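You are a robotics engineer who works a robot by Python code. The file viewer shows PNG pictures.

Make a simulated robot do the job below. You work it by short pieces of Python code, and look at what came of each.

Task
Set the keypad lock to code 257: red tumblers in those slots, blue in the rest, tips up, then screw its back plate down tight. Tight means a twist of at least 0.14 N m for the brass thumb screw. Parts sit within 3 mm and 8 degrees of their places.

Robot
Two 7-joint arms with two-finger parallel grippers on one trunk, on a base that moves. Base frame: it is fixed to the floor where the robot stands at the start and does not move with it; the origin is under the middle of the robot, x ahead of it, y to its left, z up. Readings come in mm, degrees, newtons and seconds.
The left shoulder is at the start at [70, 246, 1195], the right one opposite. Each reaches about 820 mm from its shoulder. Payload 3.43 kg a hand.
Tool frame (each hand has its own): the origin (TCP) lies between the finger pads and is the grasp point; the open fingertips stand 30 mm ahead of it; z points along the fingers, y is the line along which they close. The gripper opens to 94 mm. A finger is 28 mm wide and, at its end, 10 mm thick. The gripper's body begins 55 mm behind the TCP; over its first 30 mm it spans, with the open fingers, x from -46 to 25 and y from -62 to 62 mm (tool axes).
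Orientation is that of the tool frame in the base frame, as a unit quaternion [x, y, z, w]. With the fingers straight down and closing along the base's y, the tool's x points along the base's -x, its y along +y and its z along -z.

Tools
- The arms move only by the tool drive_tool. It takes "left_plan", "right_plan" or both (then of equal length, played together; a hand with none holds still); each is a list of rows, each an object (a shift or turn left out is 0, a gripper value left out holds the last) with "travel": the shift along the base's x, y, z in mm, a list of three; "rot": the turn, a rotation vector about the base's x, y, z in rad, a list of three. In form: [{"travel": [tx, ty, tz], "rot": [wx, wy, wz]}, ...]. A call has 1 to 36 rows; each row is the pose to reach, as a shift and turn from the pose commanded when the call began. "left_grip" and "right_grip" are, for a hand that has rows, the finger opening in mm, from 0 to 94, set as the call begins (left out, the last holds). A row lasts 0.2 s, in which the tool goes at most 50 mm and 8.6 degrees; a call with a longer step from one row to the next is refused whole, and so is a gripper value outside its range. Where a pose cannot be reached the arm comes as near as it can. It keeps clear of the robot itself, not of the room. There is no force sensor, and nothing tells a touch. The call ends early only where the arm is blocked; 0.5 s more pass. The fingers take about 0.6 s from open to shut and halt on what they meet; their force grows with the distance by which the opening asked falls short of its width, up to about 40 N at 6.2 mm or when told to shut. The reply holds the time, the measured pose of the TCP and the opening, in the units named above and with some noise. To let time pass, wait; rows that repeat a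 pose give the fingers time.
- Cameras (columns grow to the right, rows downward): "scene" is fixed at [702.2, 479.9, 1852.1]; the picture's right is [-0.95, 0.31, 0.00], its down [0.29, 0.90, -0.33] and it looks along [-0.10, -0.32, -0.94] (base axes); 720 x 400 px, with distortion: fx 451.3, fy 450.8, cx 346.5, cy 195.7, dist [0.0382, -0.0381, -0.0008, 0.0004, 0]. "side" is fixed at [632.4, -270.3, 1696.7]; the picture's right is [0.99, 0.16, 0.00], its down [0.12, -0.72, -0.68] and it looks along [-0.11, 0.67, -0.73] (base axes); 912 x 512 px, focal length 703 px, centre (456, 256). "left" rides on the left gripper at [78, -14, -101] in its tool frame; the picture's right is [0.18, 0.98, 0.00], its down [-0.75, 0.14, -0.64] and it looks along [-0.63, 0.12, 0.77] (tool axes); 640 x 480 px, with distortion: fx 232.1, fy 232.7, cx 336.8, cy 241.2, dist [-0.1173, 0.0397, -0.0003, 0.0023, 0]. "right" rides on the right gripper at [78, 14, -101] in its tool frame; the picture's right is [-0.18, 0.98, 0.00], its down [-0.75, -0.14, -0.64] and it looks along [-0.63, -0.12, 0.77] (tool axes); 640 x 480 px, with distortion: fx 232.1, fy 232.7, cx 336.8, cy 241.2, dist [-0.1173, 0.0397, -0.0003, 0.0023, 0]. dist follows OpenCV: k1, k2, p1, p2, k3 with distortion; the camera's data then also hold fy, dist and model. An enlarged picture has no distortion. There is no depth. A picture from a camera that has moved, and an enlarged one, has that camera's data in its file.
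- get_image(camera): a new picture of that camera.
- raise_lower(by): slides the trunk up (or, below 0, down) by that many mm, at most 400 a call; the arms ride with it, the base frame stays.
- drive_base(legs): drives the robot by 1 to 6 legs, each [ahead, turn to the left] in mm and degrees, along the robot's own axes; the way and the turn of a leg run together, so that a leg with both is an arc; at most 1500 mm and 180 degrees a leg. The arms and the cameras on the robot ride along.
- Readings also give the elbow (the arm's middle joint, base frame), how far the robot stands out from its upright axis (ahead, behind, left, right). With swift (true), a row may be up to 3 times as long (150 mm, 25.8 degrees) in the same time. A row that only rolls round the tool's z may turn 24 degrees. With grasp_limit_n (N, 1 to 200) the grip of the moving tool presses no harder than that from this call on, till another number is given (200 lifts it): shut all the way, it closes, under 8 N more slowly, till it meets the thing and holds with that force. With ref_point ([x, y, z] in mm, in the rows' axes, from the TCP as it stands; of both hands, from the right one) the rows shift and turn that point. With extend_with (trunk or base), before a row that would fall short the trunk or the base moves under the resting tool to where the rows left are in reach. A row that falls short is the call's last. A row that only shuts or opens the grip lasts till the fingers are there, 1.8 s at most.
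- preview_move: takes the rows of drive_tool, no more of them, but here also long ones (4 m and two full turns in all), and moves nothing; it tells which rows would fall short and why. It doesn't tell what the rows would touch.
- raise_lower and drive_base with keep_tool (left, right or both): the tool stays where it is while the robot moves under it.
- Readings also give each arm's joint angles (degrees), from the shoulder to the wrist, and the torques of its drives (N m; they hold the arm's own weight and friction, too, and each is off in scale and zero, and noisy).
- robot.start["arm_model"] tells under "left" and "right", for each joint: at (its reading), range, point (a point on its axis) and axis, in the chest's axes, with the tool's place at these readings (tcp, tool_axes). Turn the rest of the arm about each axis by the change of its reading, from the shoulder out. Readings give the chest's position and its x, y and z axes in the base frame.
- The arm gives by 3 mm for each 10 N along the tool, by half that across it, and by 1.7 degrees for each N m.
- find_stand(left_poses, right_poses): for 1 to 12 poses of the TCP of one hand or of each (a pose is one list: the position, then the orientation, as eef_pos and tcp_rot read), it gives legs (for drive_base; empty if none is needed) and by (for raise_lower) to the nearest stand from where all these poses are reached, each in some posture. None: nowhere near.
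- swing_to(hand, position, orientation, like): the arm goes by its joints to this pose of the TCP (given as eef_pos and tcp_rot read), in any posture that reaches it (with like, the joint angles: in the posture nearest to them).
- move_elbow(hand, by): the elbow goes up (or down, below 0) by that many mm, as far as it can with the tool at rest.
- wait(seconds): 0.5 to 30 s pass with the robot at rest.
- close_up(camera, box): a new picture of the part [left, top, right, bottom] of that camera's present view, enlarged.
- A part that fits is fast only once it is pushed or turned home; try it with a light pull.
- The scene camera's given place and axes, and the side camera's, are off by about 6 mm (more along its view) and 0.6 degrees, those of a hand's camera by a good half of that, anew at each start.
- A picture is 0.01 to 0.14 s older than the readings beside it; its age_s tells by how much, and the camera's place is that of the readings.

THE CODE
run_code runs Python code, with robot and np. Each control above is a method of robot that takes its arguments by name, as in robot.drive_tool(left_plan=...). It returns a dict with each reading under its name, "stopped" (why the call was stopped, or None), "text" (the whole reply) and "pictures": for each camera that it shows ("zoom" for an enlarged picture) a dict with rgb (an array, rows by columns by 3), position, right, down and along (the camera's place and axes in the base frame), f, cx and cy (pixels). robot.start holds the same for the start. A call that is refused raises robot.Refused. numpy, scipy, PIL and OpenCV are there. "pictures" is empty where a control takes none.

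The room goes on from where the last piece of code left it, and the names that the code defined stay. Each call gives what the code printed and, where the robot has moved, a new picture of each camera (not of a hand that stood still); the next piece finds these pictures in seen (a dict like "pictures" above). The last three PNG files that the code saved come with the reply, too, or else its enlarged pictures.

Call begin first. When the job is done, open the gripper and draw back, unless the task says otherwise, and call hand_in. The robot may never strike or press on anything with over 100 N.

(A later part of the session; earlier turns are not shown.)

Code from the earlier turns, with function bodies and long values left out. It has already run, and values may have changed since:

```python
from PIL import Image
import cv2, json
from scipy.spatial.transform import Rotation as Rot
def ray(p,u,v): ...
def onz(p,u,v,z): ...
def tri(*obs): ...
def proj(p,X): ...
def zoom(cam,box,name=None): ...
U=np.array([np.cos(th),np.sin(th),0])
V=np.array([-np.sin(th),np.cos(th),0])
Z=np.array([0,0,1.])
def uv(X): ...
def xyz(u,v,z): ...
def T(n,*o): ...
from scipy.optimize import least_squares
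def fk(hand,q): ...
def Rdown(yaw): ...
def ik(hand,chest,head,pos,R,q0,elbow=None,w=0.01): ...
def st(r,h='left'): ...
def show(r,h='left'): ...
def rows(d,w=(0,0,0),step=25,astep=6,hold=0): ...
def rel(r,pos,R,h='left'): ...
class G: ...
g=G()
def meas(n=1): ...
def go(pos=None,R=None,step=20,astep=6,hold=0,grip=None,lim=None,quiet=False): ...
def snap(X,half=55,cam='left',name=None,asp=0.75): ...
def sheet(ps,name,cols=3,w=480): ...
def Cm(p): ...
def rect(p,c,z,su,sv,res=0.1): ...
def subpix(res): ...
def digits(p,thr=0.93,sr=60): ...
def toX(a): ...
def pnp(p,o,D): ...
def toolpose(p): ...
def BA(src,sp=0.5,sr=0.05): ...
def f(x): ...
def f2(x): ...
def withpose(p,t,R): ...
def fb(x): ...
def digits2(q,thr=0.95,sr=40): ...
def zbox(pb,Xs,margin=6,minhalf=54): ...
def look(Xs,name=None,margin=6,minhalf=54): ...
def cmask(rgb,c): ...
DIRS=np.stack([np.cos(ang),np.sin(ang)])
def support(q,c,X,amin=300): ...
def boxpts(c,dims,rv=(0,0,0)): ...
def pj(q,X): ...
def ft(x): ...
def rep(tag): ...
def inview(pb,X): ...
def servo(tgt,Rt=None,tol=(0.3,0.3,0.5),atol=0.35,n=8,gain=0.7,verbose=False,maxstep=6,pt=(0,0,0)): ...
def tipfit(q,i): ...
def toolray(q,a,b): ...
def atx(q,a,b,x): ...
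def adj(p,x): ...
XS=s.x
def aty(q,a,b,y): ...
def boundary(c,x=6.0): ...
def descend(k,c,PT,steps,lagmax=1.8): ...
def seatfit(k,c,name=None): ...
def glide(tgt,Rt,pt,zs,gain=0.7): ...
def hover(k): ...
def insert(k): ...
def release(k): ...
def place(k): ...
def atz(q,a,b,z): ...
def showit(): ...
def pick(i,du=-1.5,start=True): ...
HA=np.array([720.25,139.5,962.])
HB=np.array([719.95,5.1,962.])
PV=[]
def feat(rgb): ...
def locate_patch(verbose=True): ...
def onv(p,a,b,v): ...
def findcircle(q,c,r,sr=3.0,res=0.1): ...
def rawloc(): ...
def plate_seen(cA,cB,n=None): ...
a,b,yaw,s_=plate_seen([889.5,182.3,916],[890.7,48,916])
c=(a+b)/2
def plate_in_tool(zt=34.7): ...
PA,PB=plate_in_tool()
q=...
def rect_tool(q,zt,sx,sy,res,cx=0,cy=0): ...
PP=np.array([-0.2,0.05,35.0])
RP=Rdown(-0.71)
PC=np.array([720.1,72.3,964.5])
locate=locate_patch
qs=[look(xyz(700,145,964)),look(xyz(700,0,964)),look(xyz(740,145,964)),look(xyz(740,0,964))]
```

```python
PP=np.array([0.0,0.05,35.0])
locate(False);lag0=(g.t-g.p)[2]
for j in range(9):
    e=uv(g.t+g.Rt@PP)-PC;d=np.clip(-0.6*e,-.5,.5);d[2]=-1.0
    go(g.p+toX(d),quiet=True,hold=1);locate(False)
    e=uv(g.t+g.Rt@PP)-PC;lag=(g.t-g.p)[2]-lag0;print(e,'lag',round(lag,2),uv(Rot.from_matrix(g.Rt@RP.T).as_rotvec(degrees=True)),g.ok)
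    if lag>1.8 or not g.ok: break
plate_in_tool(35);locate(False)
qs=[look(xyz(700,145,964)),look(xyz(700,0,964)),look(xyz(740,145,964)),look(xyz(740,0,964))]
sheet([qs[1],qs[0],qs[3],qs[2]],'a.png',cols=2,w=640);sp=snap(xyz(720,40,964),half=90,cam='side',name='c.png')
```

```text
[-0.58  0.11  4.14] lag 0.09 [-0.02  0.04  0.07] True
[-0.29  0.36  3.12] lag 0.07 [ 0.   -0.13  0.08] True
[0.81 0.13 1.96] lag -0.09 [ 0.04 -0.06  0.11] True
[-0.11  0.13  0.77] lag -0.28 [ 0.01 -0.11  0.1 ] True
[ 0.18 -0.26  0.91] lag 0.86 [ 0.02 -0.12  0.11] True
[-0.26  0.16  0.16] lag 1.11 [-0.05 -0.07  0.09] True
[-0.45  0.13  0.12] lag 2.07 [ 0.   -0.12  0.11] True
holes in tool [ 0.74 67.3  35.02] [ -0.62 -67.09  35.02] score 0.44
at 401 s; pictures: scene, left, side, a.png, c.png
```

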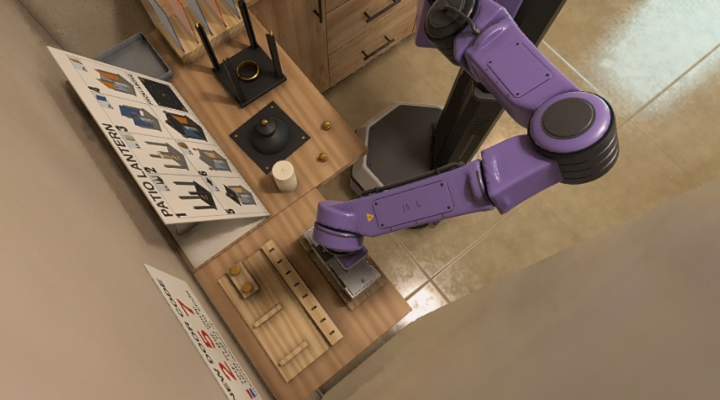

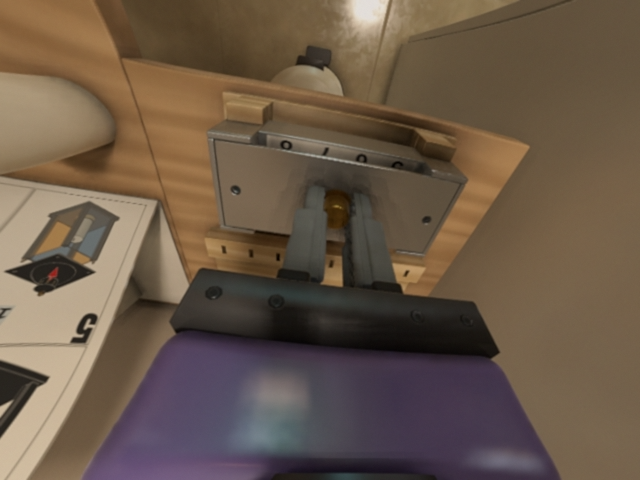

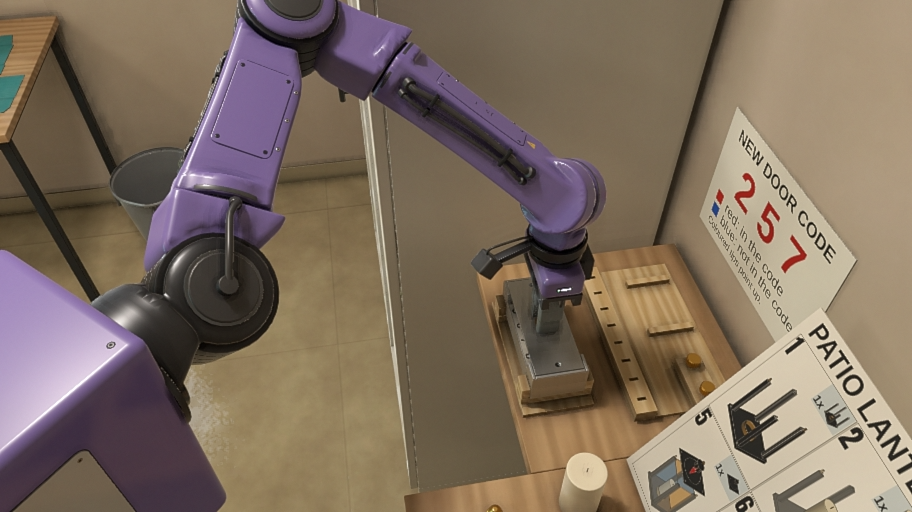

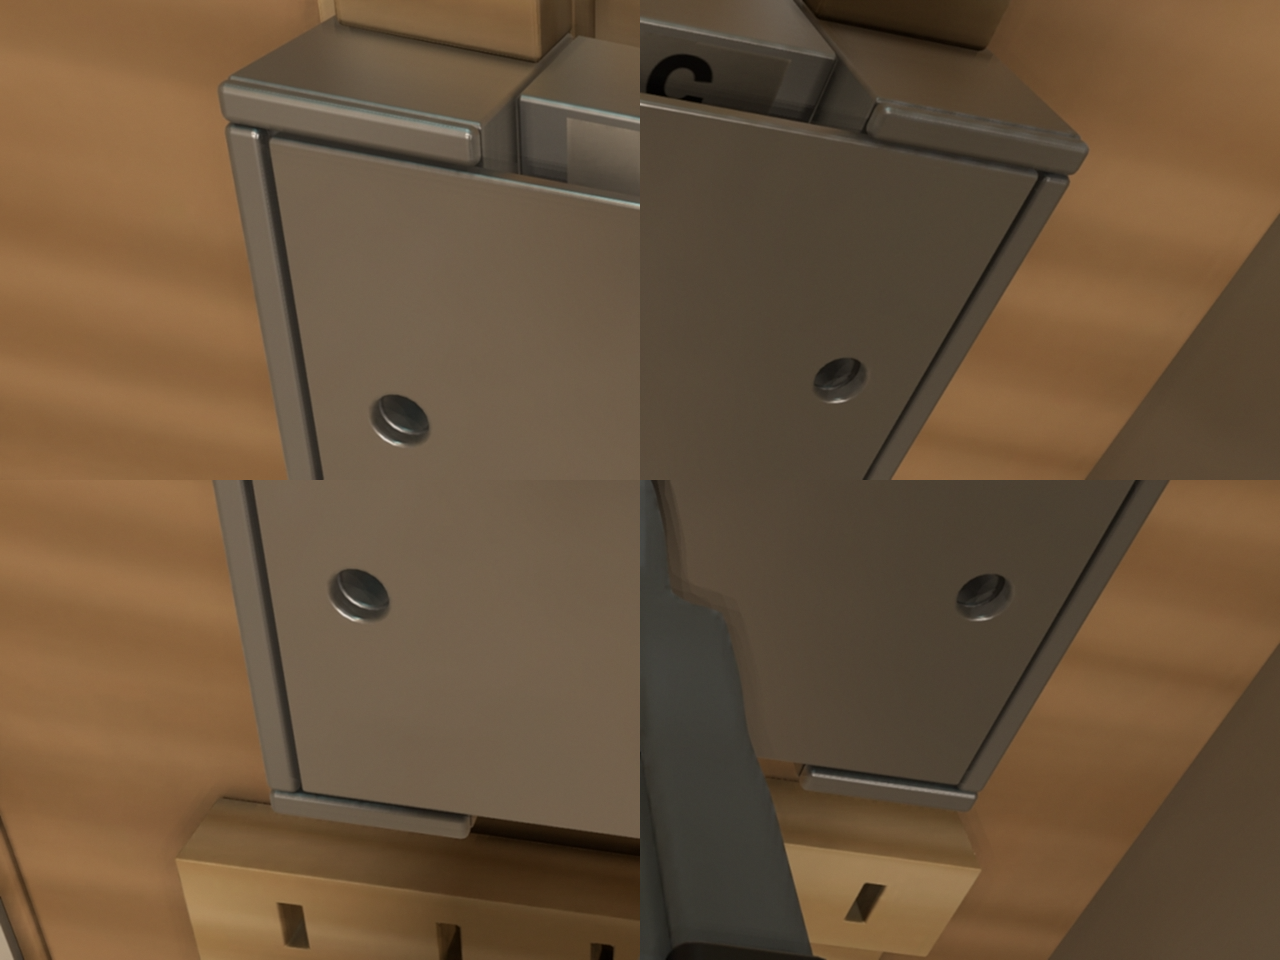

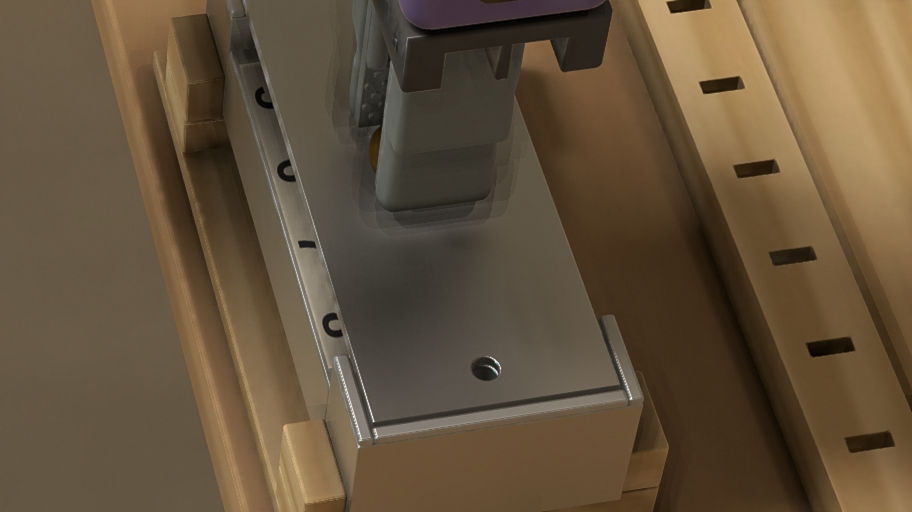

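```python
go(g.p+[0,0,1.2],quiet=True);go(grip=36,hold=3);go(g.p+[0,0,25],step=6,hold=1,quiet=True);locate()
print(plate_seen(HA+[0,0,2.5],HB+[0,0,2.5]))
ims=[]
for h in (HA,HB):
    go(xyz(h[0]+79,h[1]+14,1015),hold=1,quiet=True);rawloc();q=look(toX(h));ims.append(rect(q,h[:2],964.5,12,9,0.04))
sheet(ims,'a.png',cols=2,w=600)
```

```text
left t 402.3 uvz [ 719.51   71.42 1000.2 ] rot [ 0.4   0.28 -0.74] grip 36.2 q [47.6, 127.8, 102.6, 116.3, -56.5, -70.6, 49.7] elb [ 456.  193. 1352.] stop None
ploc [ 720.41   72.04 1023.69] rot [ 0.34  0.24 -0.64] scores [0.98, 0.99, 0.89, 0.97] res 0.4 corr [-0.31  0.56 -0.37]
(array([719.53, 139.6 , 964.55]), array([719.46,   5.2 , 964.55]), np.float64(-0.031539676887353305), 0.43921542167663574)
at 407 s; pictures: scene, left, side, a.png
```

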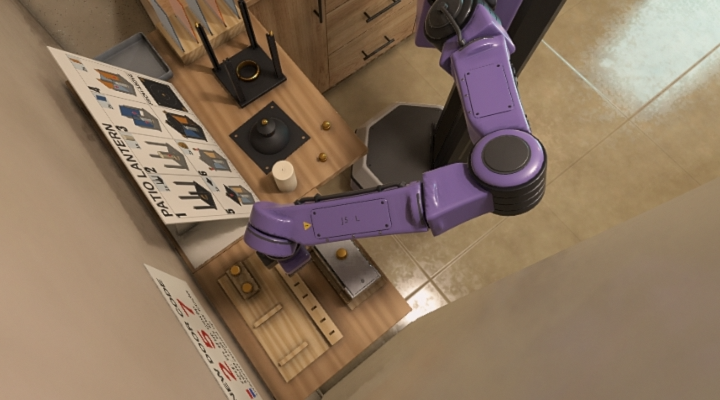

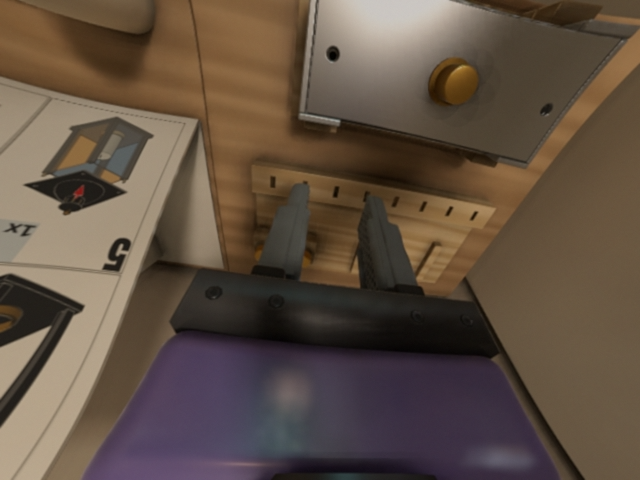

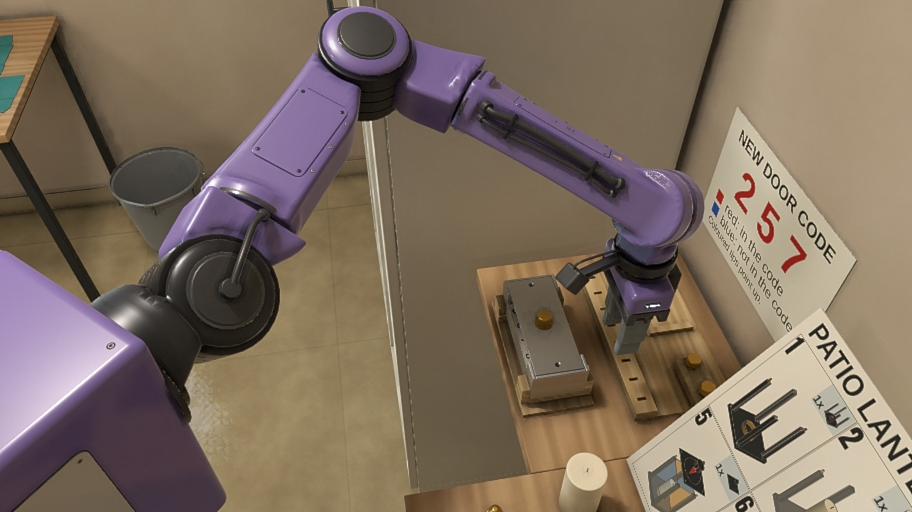

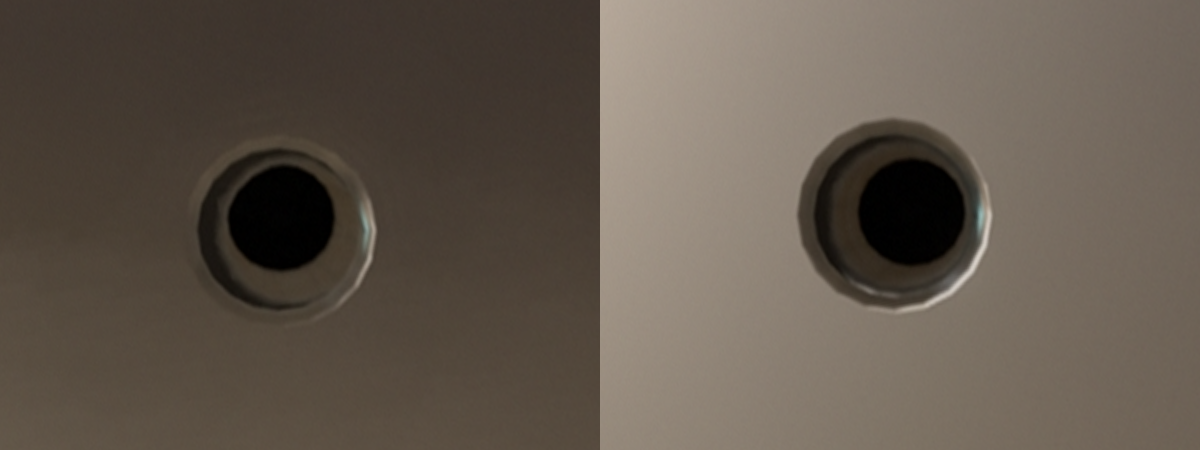

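```python
SV=[]
for (u_,v_,z_) in [(850,10,1000),(905,30,1010),(905,3,985)]:
    go(xyz(u_,v_,z_),hold=1,quiet=False);rawloc()
    SV.append([look(xyz(908,2,926)),look(xyz(908,-41,926))])
sheet([s[k] for k in (0,1) for s in SV],'a.png',cols=3,w=640)
zoom('scene',[170,170,350,340],'b.png');zoom('side',[620,150,860,400],'c.png')
```

```text
left t 408.8 uvz [853.07  11.5  999.8 ] rot [-0.09  0.13 -0.61] grip 36.2 q [45.2, 99.5, 119.5, 86.8, -55.5, -90.3, 57.4] elb [ 561.  155. 1267.] stop None
left t 410.2 uvz [ 907.1    30.77 1010.6 ] rot [-0.09  0.13 -0.61] grip 36.2 q [49.8, 88.9, 123.8, 67.9, -56.8, -101.1, 52.5] elb [ 588.  129. 1234.] stop None
left t 411.0 uvz [908.13   4.31 985.3 ] rot [-0.09  0.13 -0.61] grip 36.2 q [49.7, 85.6, 122.2, 68.4, -59.7, -98.0, 54.4] elb [ 594.  119. 1225.] stop None
at 411 s; pictures: scene, left, side, a.png, b.png, c.png
```

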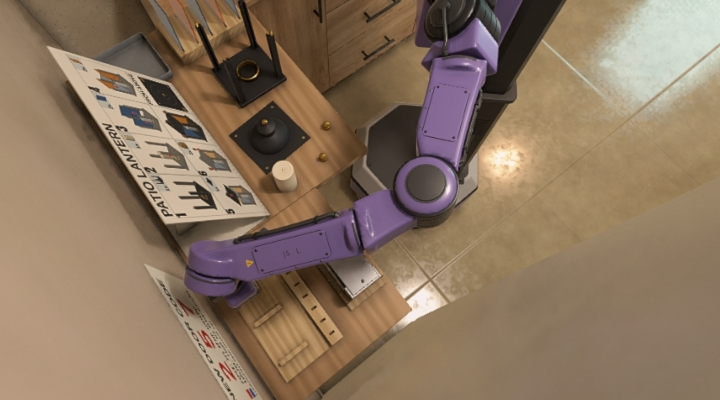

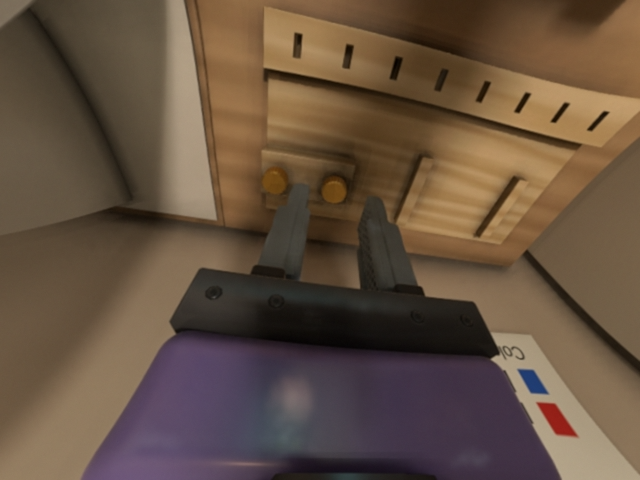

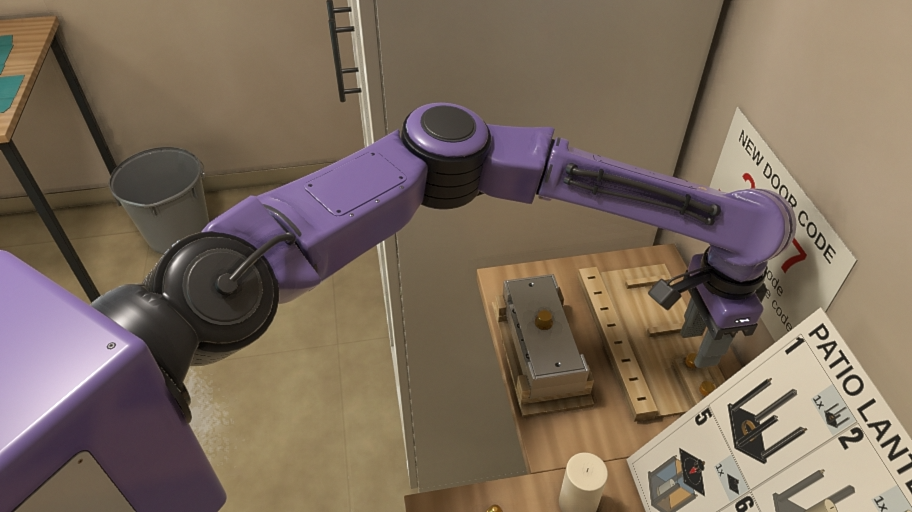

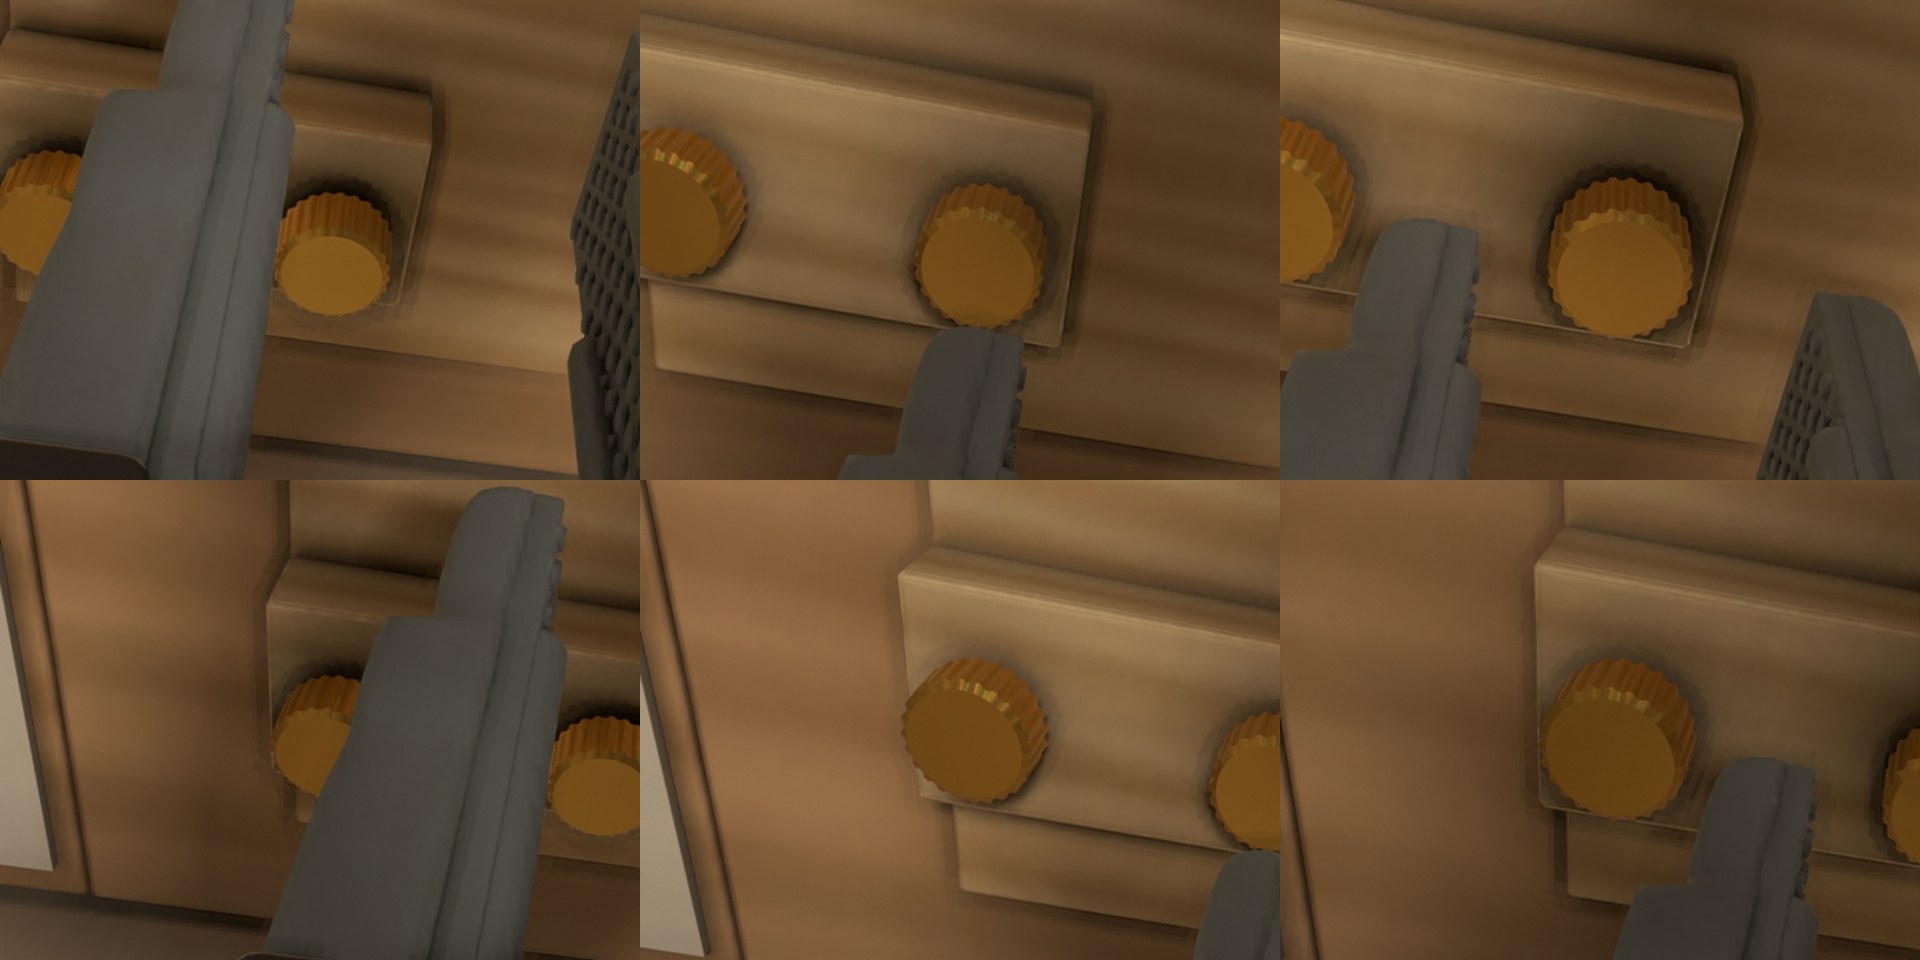

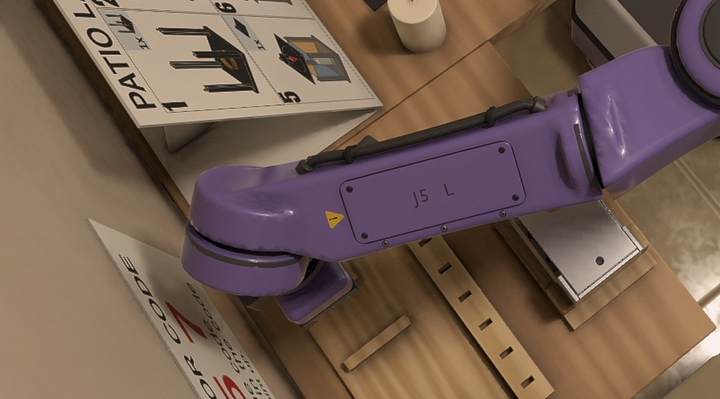

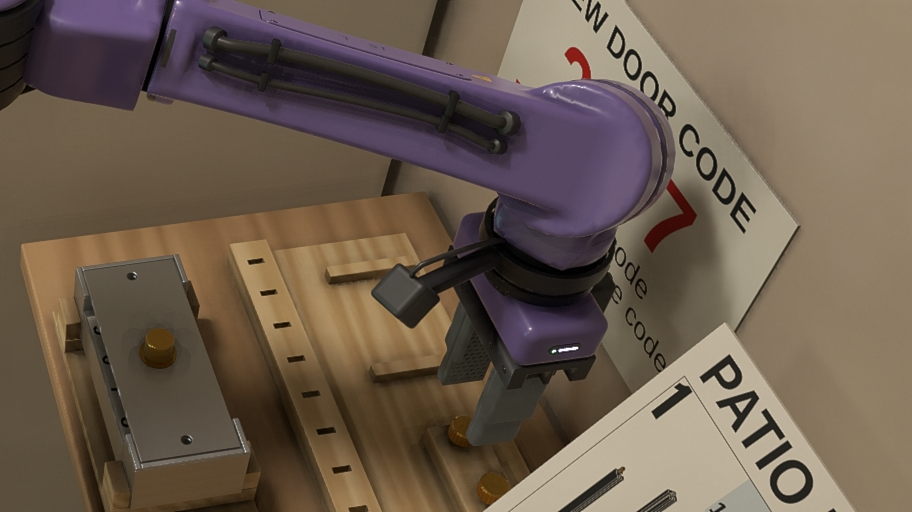

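```python
def brass(rgb):
    a=cv2.GaussianBlur(rgb,(0,0),0.8).astype(float)+1
    return (a[...,2]/a[...,0]<0.27)&(a[...,0]>48)
def bsupport(q,X,amin=1500):
    m=cv2.morphologyEx(brass(q['rgb']).astype(np.uint8),cv2.MORPH_OPEN,np.ones((4,4)))
    m=cv2.morphologyEx(m,cv2.MORPH_CLOSE,np.ones((7,7)))
    n_,lab,stt,cen=cv2.connectedComponentsWithStats(m);pp=pj(q,X[None])[0]
    ok=[i for i in range(1,n_) if stt[i,4]>amin]
    if not ok: return None
    i=min(ok,key=lambda i:np.linalg.norm(cen[i]-pp));ys,xs=np.nonzero(lab==i)
    return (np.c_[xs,ys]@DIRS).max(0)+0.5
ca=np.radians(np.arange(0,360,5))
def cyl(c,r,h,ch=0.8):
    L_=np.vstack([np.c_[rr*np.cos(ca),rr*np.sin(ca),np.full(len(ca),-zz)] for rr,zz in ((r-ch,0),(r,ch),(r,h-ch),(r-ch,h))])+np.array(c)
    return L_@np.stack([U,V,Z])
ob=[(0,SV[0][0]),(0,SV[1][0]),(0,SV[2][0]),(1,SV[1][1]),(1,SV[2][1]),(0,PV[0]['s']),(1,PV[1]['s']),(0,adj(zoom('side',[640,300,792,385]),XS)) ][:7]
c0=[np.array([908,2,929.]),np.array([908,-41,929.])]
ob=[(i,q,bsupport(q,toX(c0[i]-[0,0,4]))) for i,q in ob]
def fs(x): return np.concatenate([(pj(q,cyl([x[2*i],x[2*i+1],x[4]],x[5],x[6]))@DIRS).max(0)-s_ for i,q,s_ in ob])
s=least_squares(fs,[908,2,908,-41,929,10.5,10],loss='cauchy',f_scale=2);print(s.x,np.abs(s.fun).reshape(len(ob),-1).mean(1))
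ims=[]
for i,q,_ in ob[:6]:
    im=q['rgb'].copy();im[brass(im)]=(im[brass(im)]*0.7).astype(np.uint8)
    for p_ in pj(q,cyl([s.x[2*i],s.x[2*i+1],s.x[4]],s.x[5],s.x[6])): cv2.circle(im,tuple(np.round(p_).astype(int)),0,(0,255,0),1)
    ims.append(im)
sheet(ims,'a.png',cols=3,w=640)
SC=[np.array([s.x[0],s.x[1],s.x[4]]),np.array([s.x[2],s.x[3],s.x[4]])];SR,SH=s.x[5],s.x[6]
```

```text
[908.06   4.   907.88 -40.08 932.77   9.27   9.97] [2.43 2.4  0.84 2.84 1.1  0.52 1.98]
at 411 s; pictures: a.png
```

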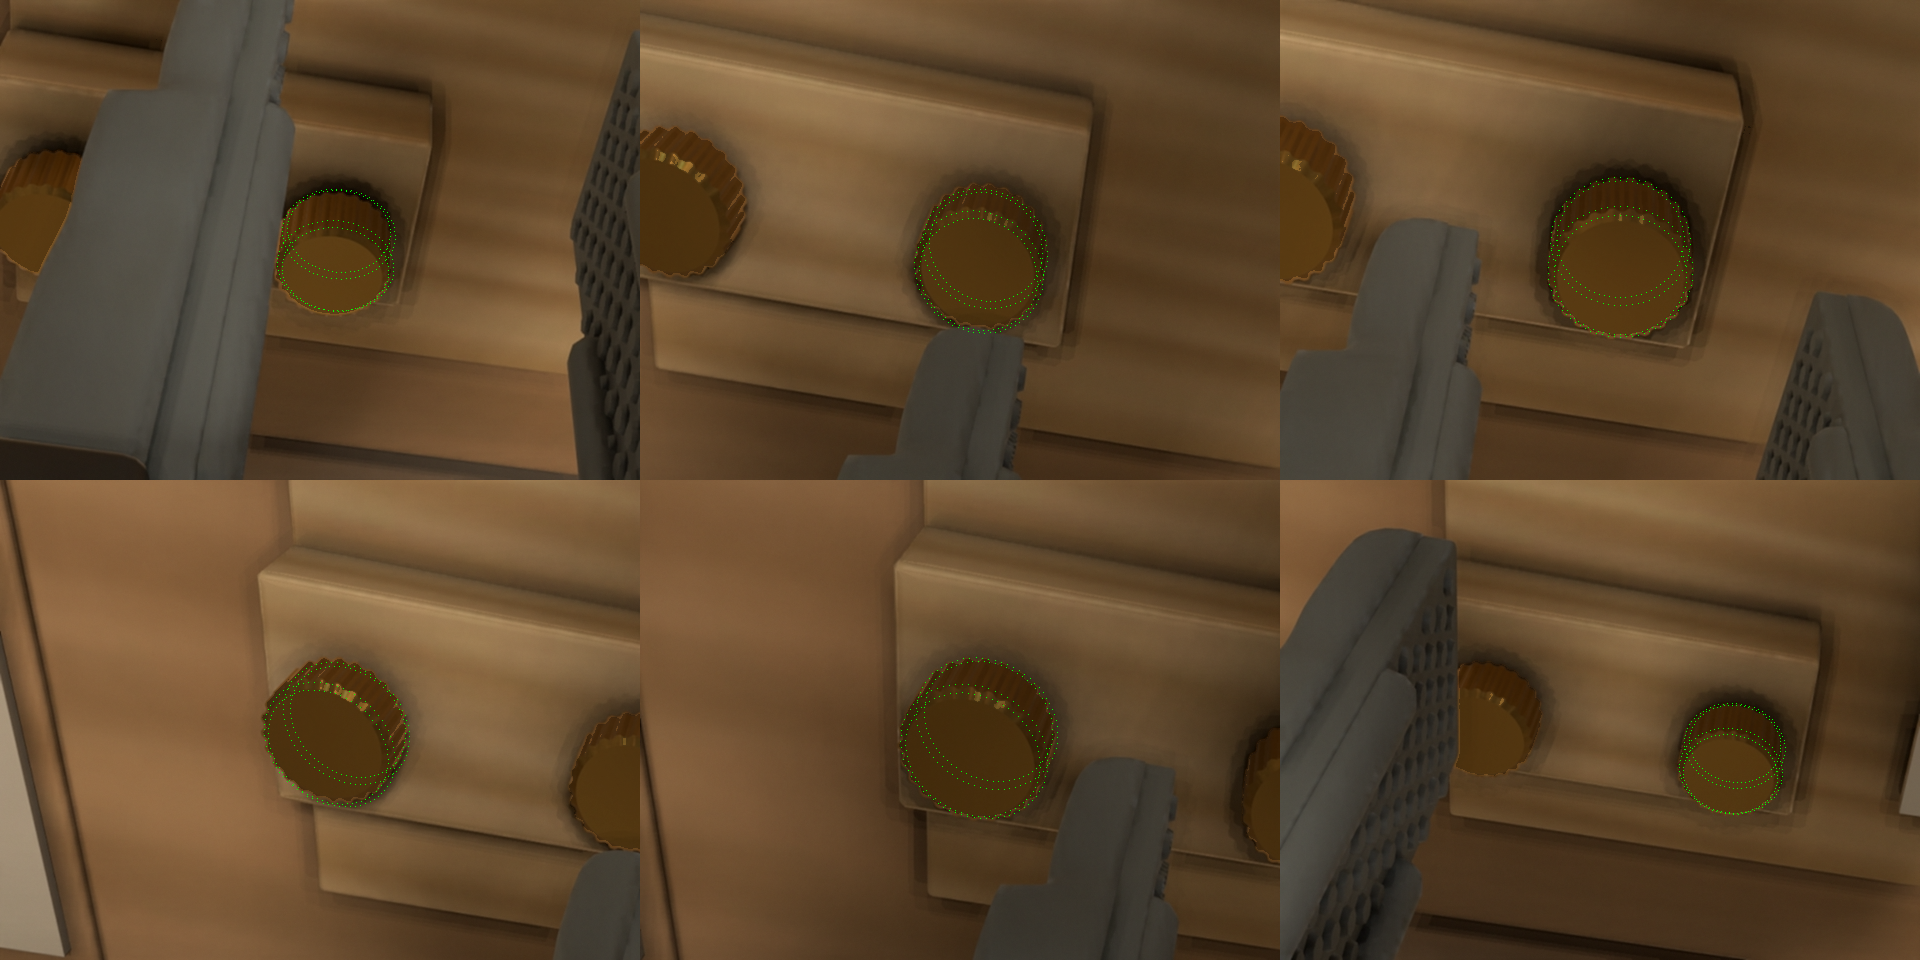

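```python
def headfit(c,free_z=False):
    q=look(toX(np.array(c)-[0,0,4]));s_=bsupport(q,toX(np.array(c)-[0,0,4]))
    s=least_squares(lambda x:(pj(q,cyl([x[0],x[1],x[2] if free_z else c[2]],SR,SH))@DIRS).max(0)-s_,list(c),loss='soft_l1')
    g.q=q;return np.array([s.x[0],s.x[1],s.x[2] if free_z else c[2]]),np.abs(s.fun).mean()
def approach_screw(i,zs=(972,963,957,954,953.2)):
    for z_ in zs:
        rawloc();c,res=headfit(SC[i]);e=np.array([c[0],c[1],z_])-uv(g.t);print('head',c,round(res,1),'e',e)
        assert res<3 and np.abs(e[:2]).max()<4
        e[:2]*=0.75;w=Rot.from_matrix(Rdown(0)@g.Rt.T).as_rotvec()
        go(g.p+toX(e),Rot.from_rotvec(w*0.6*(np.degrees(np.linalg.norm(w))>0.2)).as_matrix()@g.R,step=6,hold=1,quiet=True)
    rawloc();c,res=headfit(SC[i]);print('head in tool',g.Rt.T@(toX(c)-g.t),res,'free z',headfit(SC[i],True));show(g.r)
go(grip=32,hold=2,quiet=True)
approach_screw(0);Image.fromarray(g.q['rgb']).save('a.png')
sc2=zoom('scene',[170,170,350,340],'b.png');sd2=zoom('side',[620,150,860,400],'c.png')
```

```text
head [908.13   4.12 932.77] 0.5 e [ -0.02  -0.66 -12.6 ]
head [908.34   4.46 932.77] 1.0 e [ 0.76  0.14 -9.73]
head [908.77   4.5  932.77] 1.5 e [ 0.44 -0.15 -6.52]
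head [909.13   3.97 932.77] 1.2 e [ 0.27  1.08 -1.74]
head [908.48   4.21 932.77] 1.5 e [-0.02  0.28 -1.34]
head in tool [ 0.03 -1.09 20.33] 1.3990427636828067 free z (array([907.03,   4.44, 934.25]), np.float64(1.0293050990789947))
left t 416.0 uvz [907.43   4.45 953.6 ] rot [ 0.13  0.09 -0.27] grip 32.2 q [48.2, 83.9, 119.4, 66.4, -61.4, -92.3, 51.8] elb [ 598.  114. 1218.] stop None
at 416 s; pictures: scene, left, side, a.png, b.png, c.png
```

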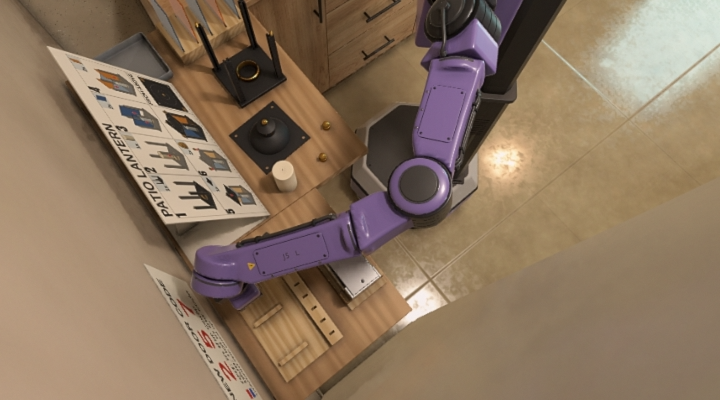

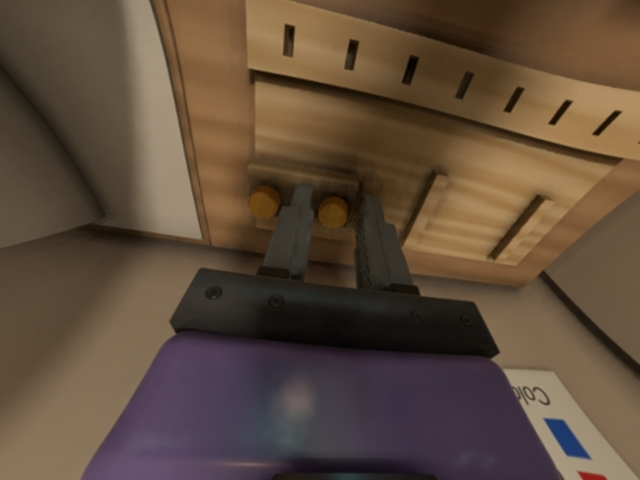

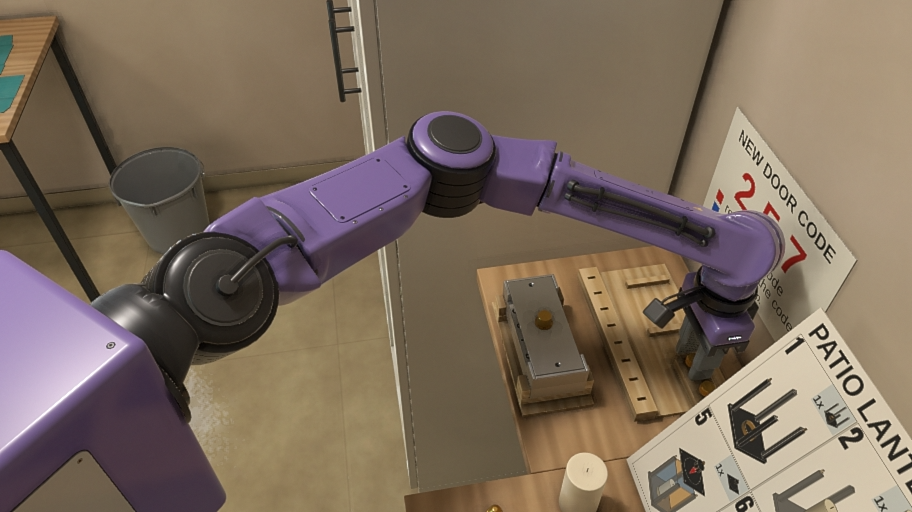

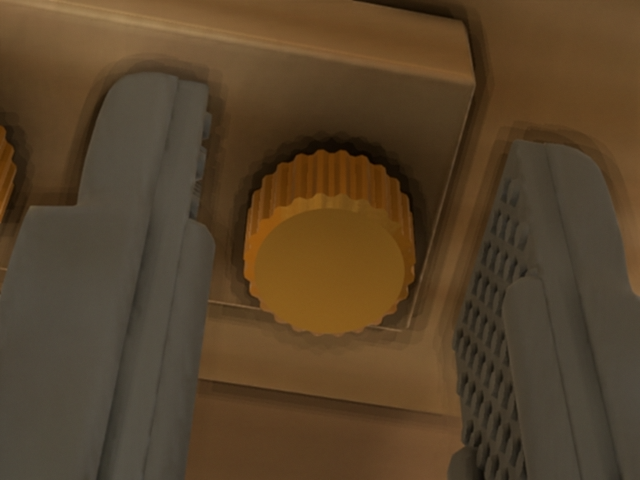

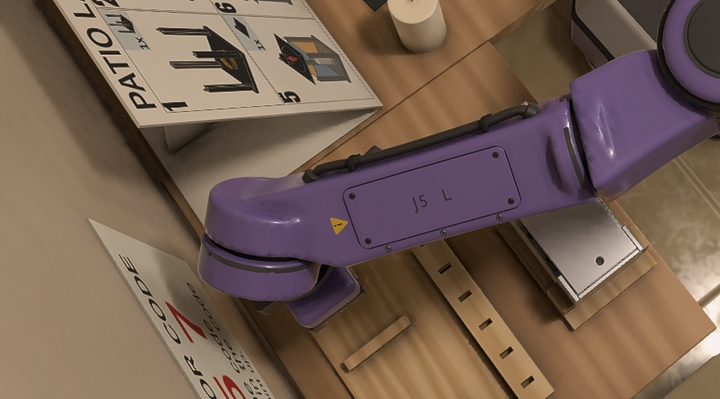

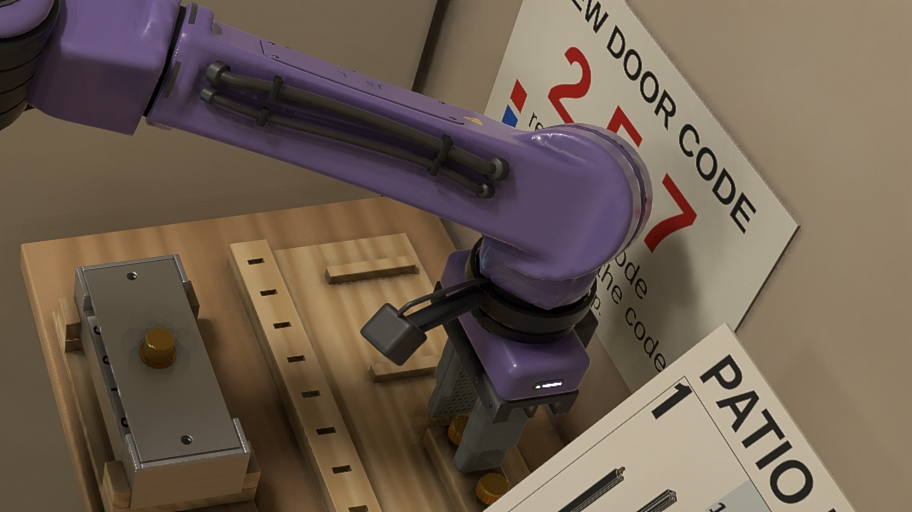

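```python
for zz in (1140,1170,1200): print('wrist -v side',uv(onz(sc2,245,177,zz+12))+[6,7,-12])
def centre_screw(i):
    for j in range(8):
        rawloc();c,res=headfit(SC[i]);e=c+[0,0,20.4]-uv(g.t);print('  e',e)
        if abs(e[0])<0.5 and abs(e[1])<0.35 and abs(e[2])<0.9: return True
        e[2]*=0.5;go(g.p+toX(0.7*e),hold=1,quiet=True)
    return False
print(centre_screw(0))
go(grip=0,lim=20,hold=6);rawloc();q1=look(g.t+g.Rt@np.array([0,0,25.]))
go(g.p+[0,0,20],step=3,quiet=True);go(g.p+[0,0,45],step=12);rawloc();q2=look(g.t+g.Rt@np.array([0,0,25.]))
sheet([q1,q2],'a.png',cols=2,w=640)
```

```text
wrist -v side [ 897.18  -36.14 1140.  ]
wrist -v side [ 894.22  -24.96 1170.  ]
wrist -v side [ 891.26  -13.77 1200.  ]
  e [-0.07 -1.07  0.07]
  e [-0.54 -0.08  0.7 ]
  e [ 0.62 -0.31 -1.27]
  e [-0.36  0.04 -0.65]
True
left t 420.1 uvz [907.17   3.69 953.4 ] rot [ 0.02  0.11 -0.27] grip 16.7 q [48.5, 83.8, 119.2, 66.4, -61.4, -92.4, 51.9] elb [ 598.  115. 1217.] stop None
left t 423.4 uvz [ 907.94    2.89 1017.7 ] rot [-0.09  0.13 -0.16] grip 16.7 q [55.6, 86.5, 120.8, 69.5, -58.0, -104.0, 58.1] elb [ 592.  118. 1230.] stop None
at 423 s; pictures: scene, left, side, a.png
```

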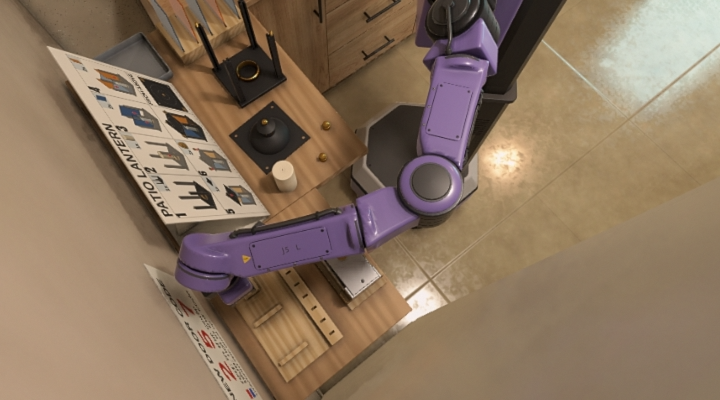

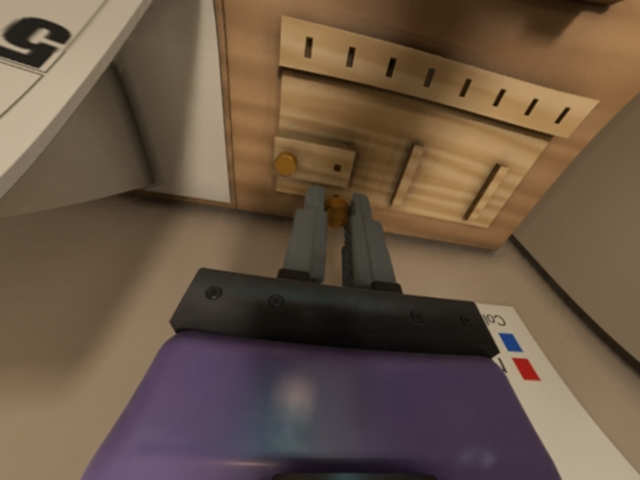

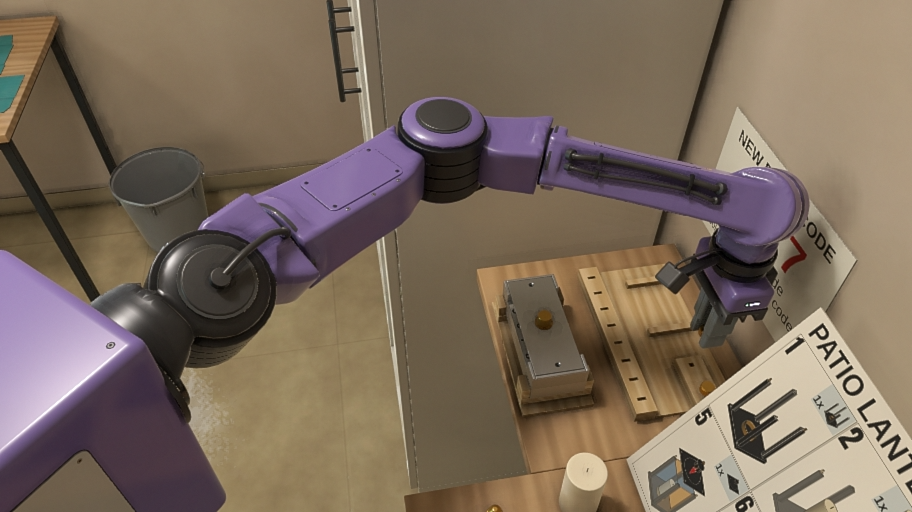

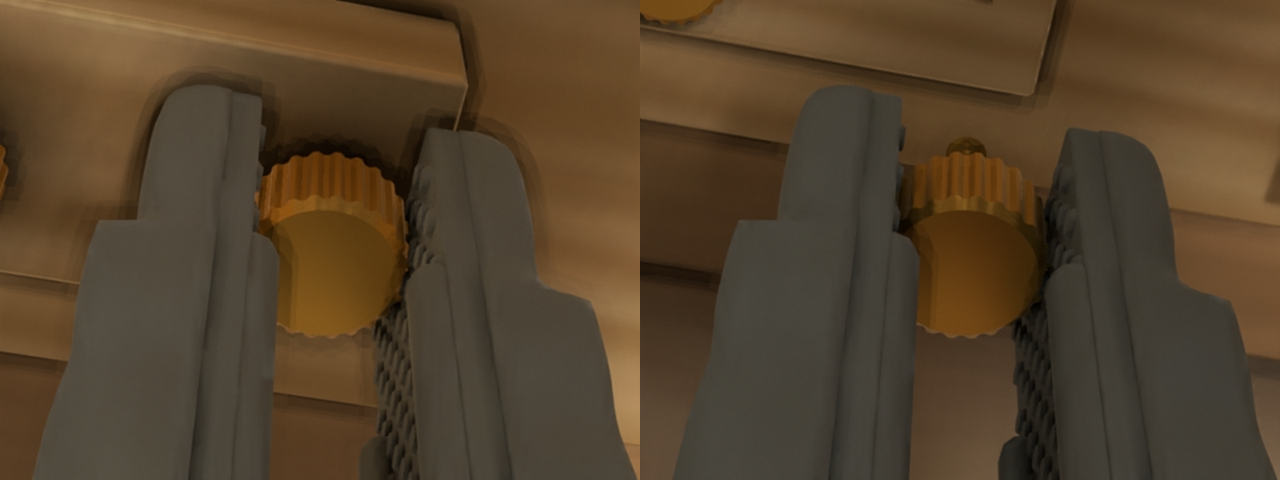

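```python
def showscrew():
    Rk=g.R
    go(xyz(718,25,1045),step=20,quiet=True)
    go(xyz(718,25,1040),Rot.from_rotvec(-np.radians(28)*U).as_matrix()@Rk,hold=2,quiet=True);locate()
    sp=adj(snap(g.t+g.Rt@np.array([0,0,30.]),half=76,cam='side'),XS);sp['t'],sp['Rt']=g.t,g.Rt
    xs=np.arange(16,-16,-0.05);zs=np.arange(24,56,0.05);xx,zz=np.meshgrid(xs,zs)
    px=pj(sp,g.t+np.c_[xx.ravel(),np.full(xx.size,0),zz.ravel()]@g.Rt.T).astype(np.float32).reshape(*xx.shape,2)
    im=cv2.remap(sp['rgb'],px[...,0],px[...,1],cv2.INTER_CUBIC)
    for z_ in (40,45,50): cv2.drawMarker(im,(320,int((z_-24)*20)),(0,255,0),cv2.MARKER_CROSS,10,1)
    Image.fromarray(im).save('b.png');Image.fromarray(sp['rgb']).save('c.png')
    q=look(g.t+g.Rt@np.array([0,0,30.]),'a.png');g.qs=q;g.sp=sp
    go(xyz(718,25,1045),Rk,quiet=True)
showscrew()
```

```text
ploc [ 720.53   26.97 1040.19] rot [-27.81   0.22  -0.2 ] scores [0.94, 0.98, 0.7, 0.95] res 1.8 corr [-0.24  0.15 -0.46]
at 429 s; pictures: scene, left, side, b.png, c.png, a.png
```

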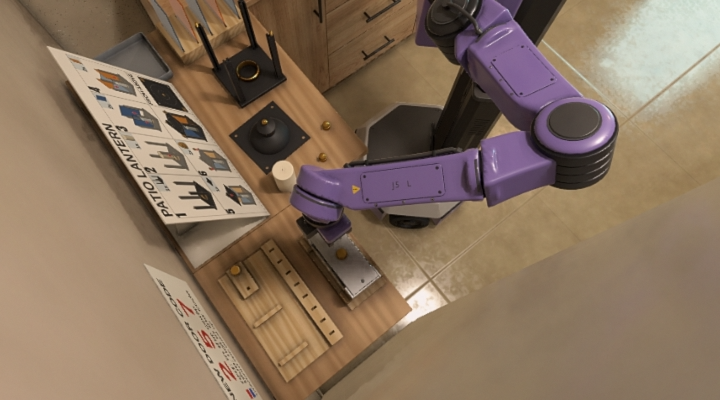

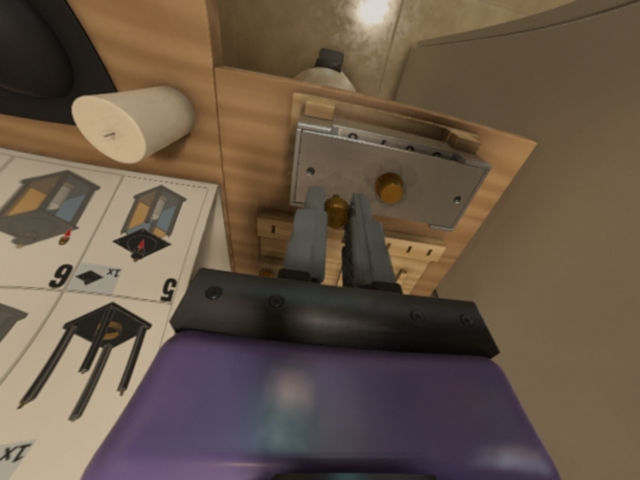

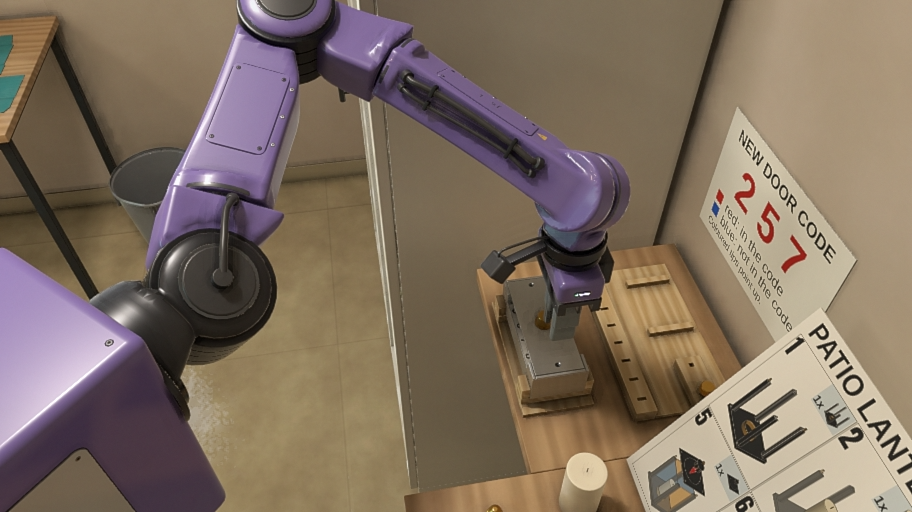

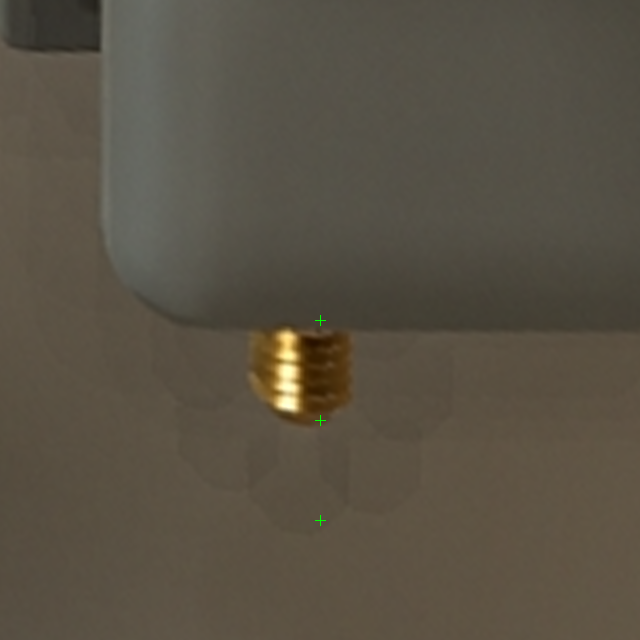

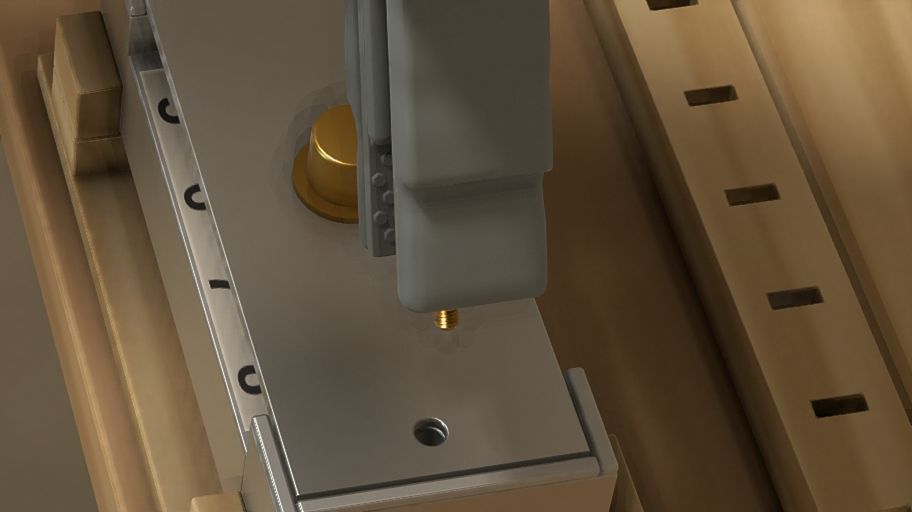

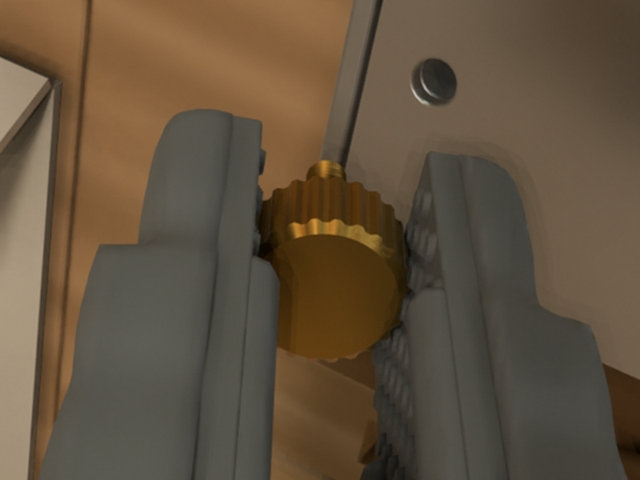

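```python
q=g.qs
print('front of tip',atz(q,327,160,43.6),'sides',atz(q,307,176,43.),atz(q,347,177,43.))
print('head back',atz(q,325,360,20.8+0.5),'head front low',atz(q,330,177,30.3-0.5))
TIP=np.array([0.8,0.0,44.3]);RS=Rdown(0)
HT={'B':np.array([719.8,5.15,964.5]),'A':np.array([720.0,139.5,964.5])}
go(xyz(HT['B'][0]-1.5,HT['B'][1]-1,1030),hold=1,quiet=True)
assert glide(HT['B'],RS,TIP,[977,972,969,967])
locate();print('tip err',uv(g.t+g.Rt@TIP)-HT['B'])
q=look(toX(HT['B']),'a.png');sp=snap(toX(HT['B']),half=76,cam='side',name='c.png')
```

```text
front of tip [ 3.5  -0.06 43.6 ] sides [ 1.25 -2.07 43.  ] [ 2.04  2.68 43.  ]
head back [-9.48  2.21 21.3 ] head front low [ 8.91 -0.81 29.8 ]
ploc [ 720.56    5.04 1011.34] rot [-0.04 -0.06 -0.14] scores [0.98, 0.99, 0.83, 0.99] res 0.3 corr [-0.98 -0.56 -0.04]
tip err [ 0.   -0.14  2.54]
at 434 s; pictures: scene, left, side, a.png, c.png
```

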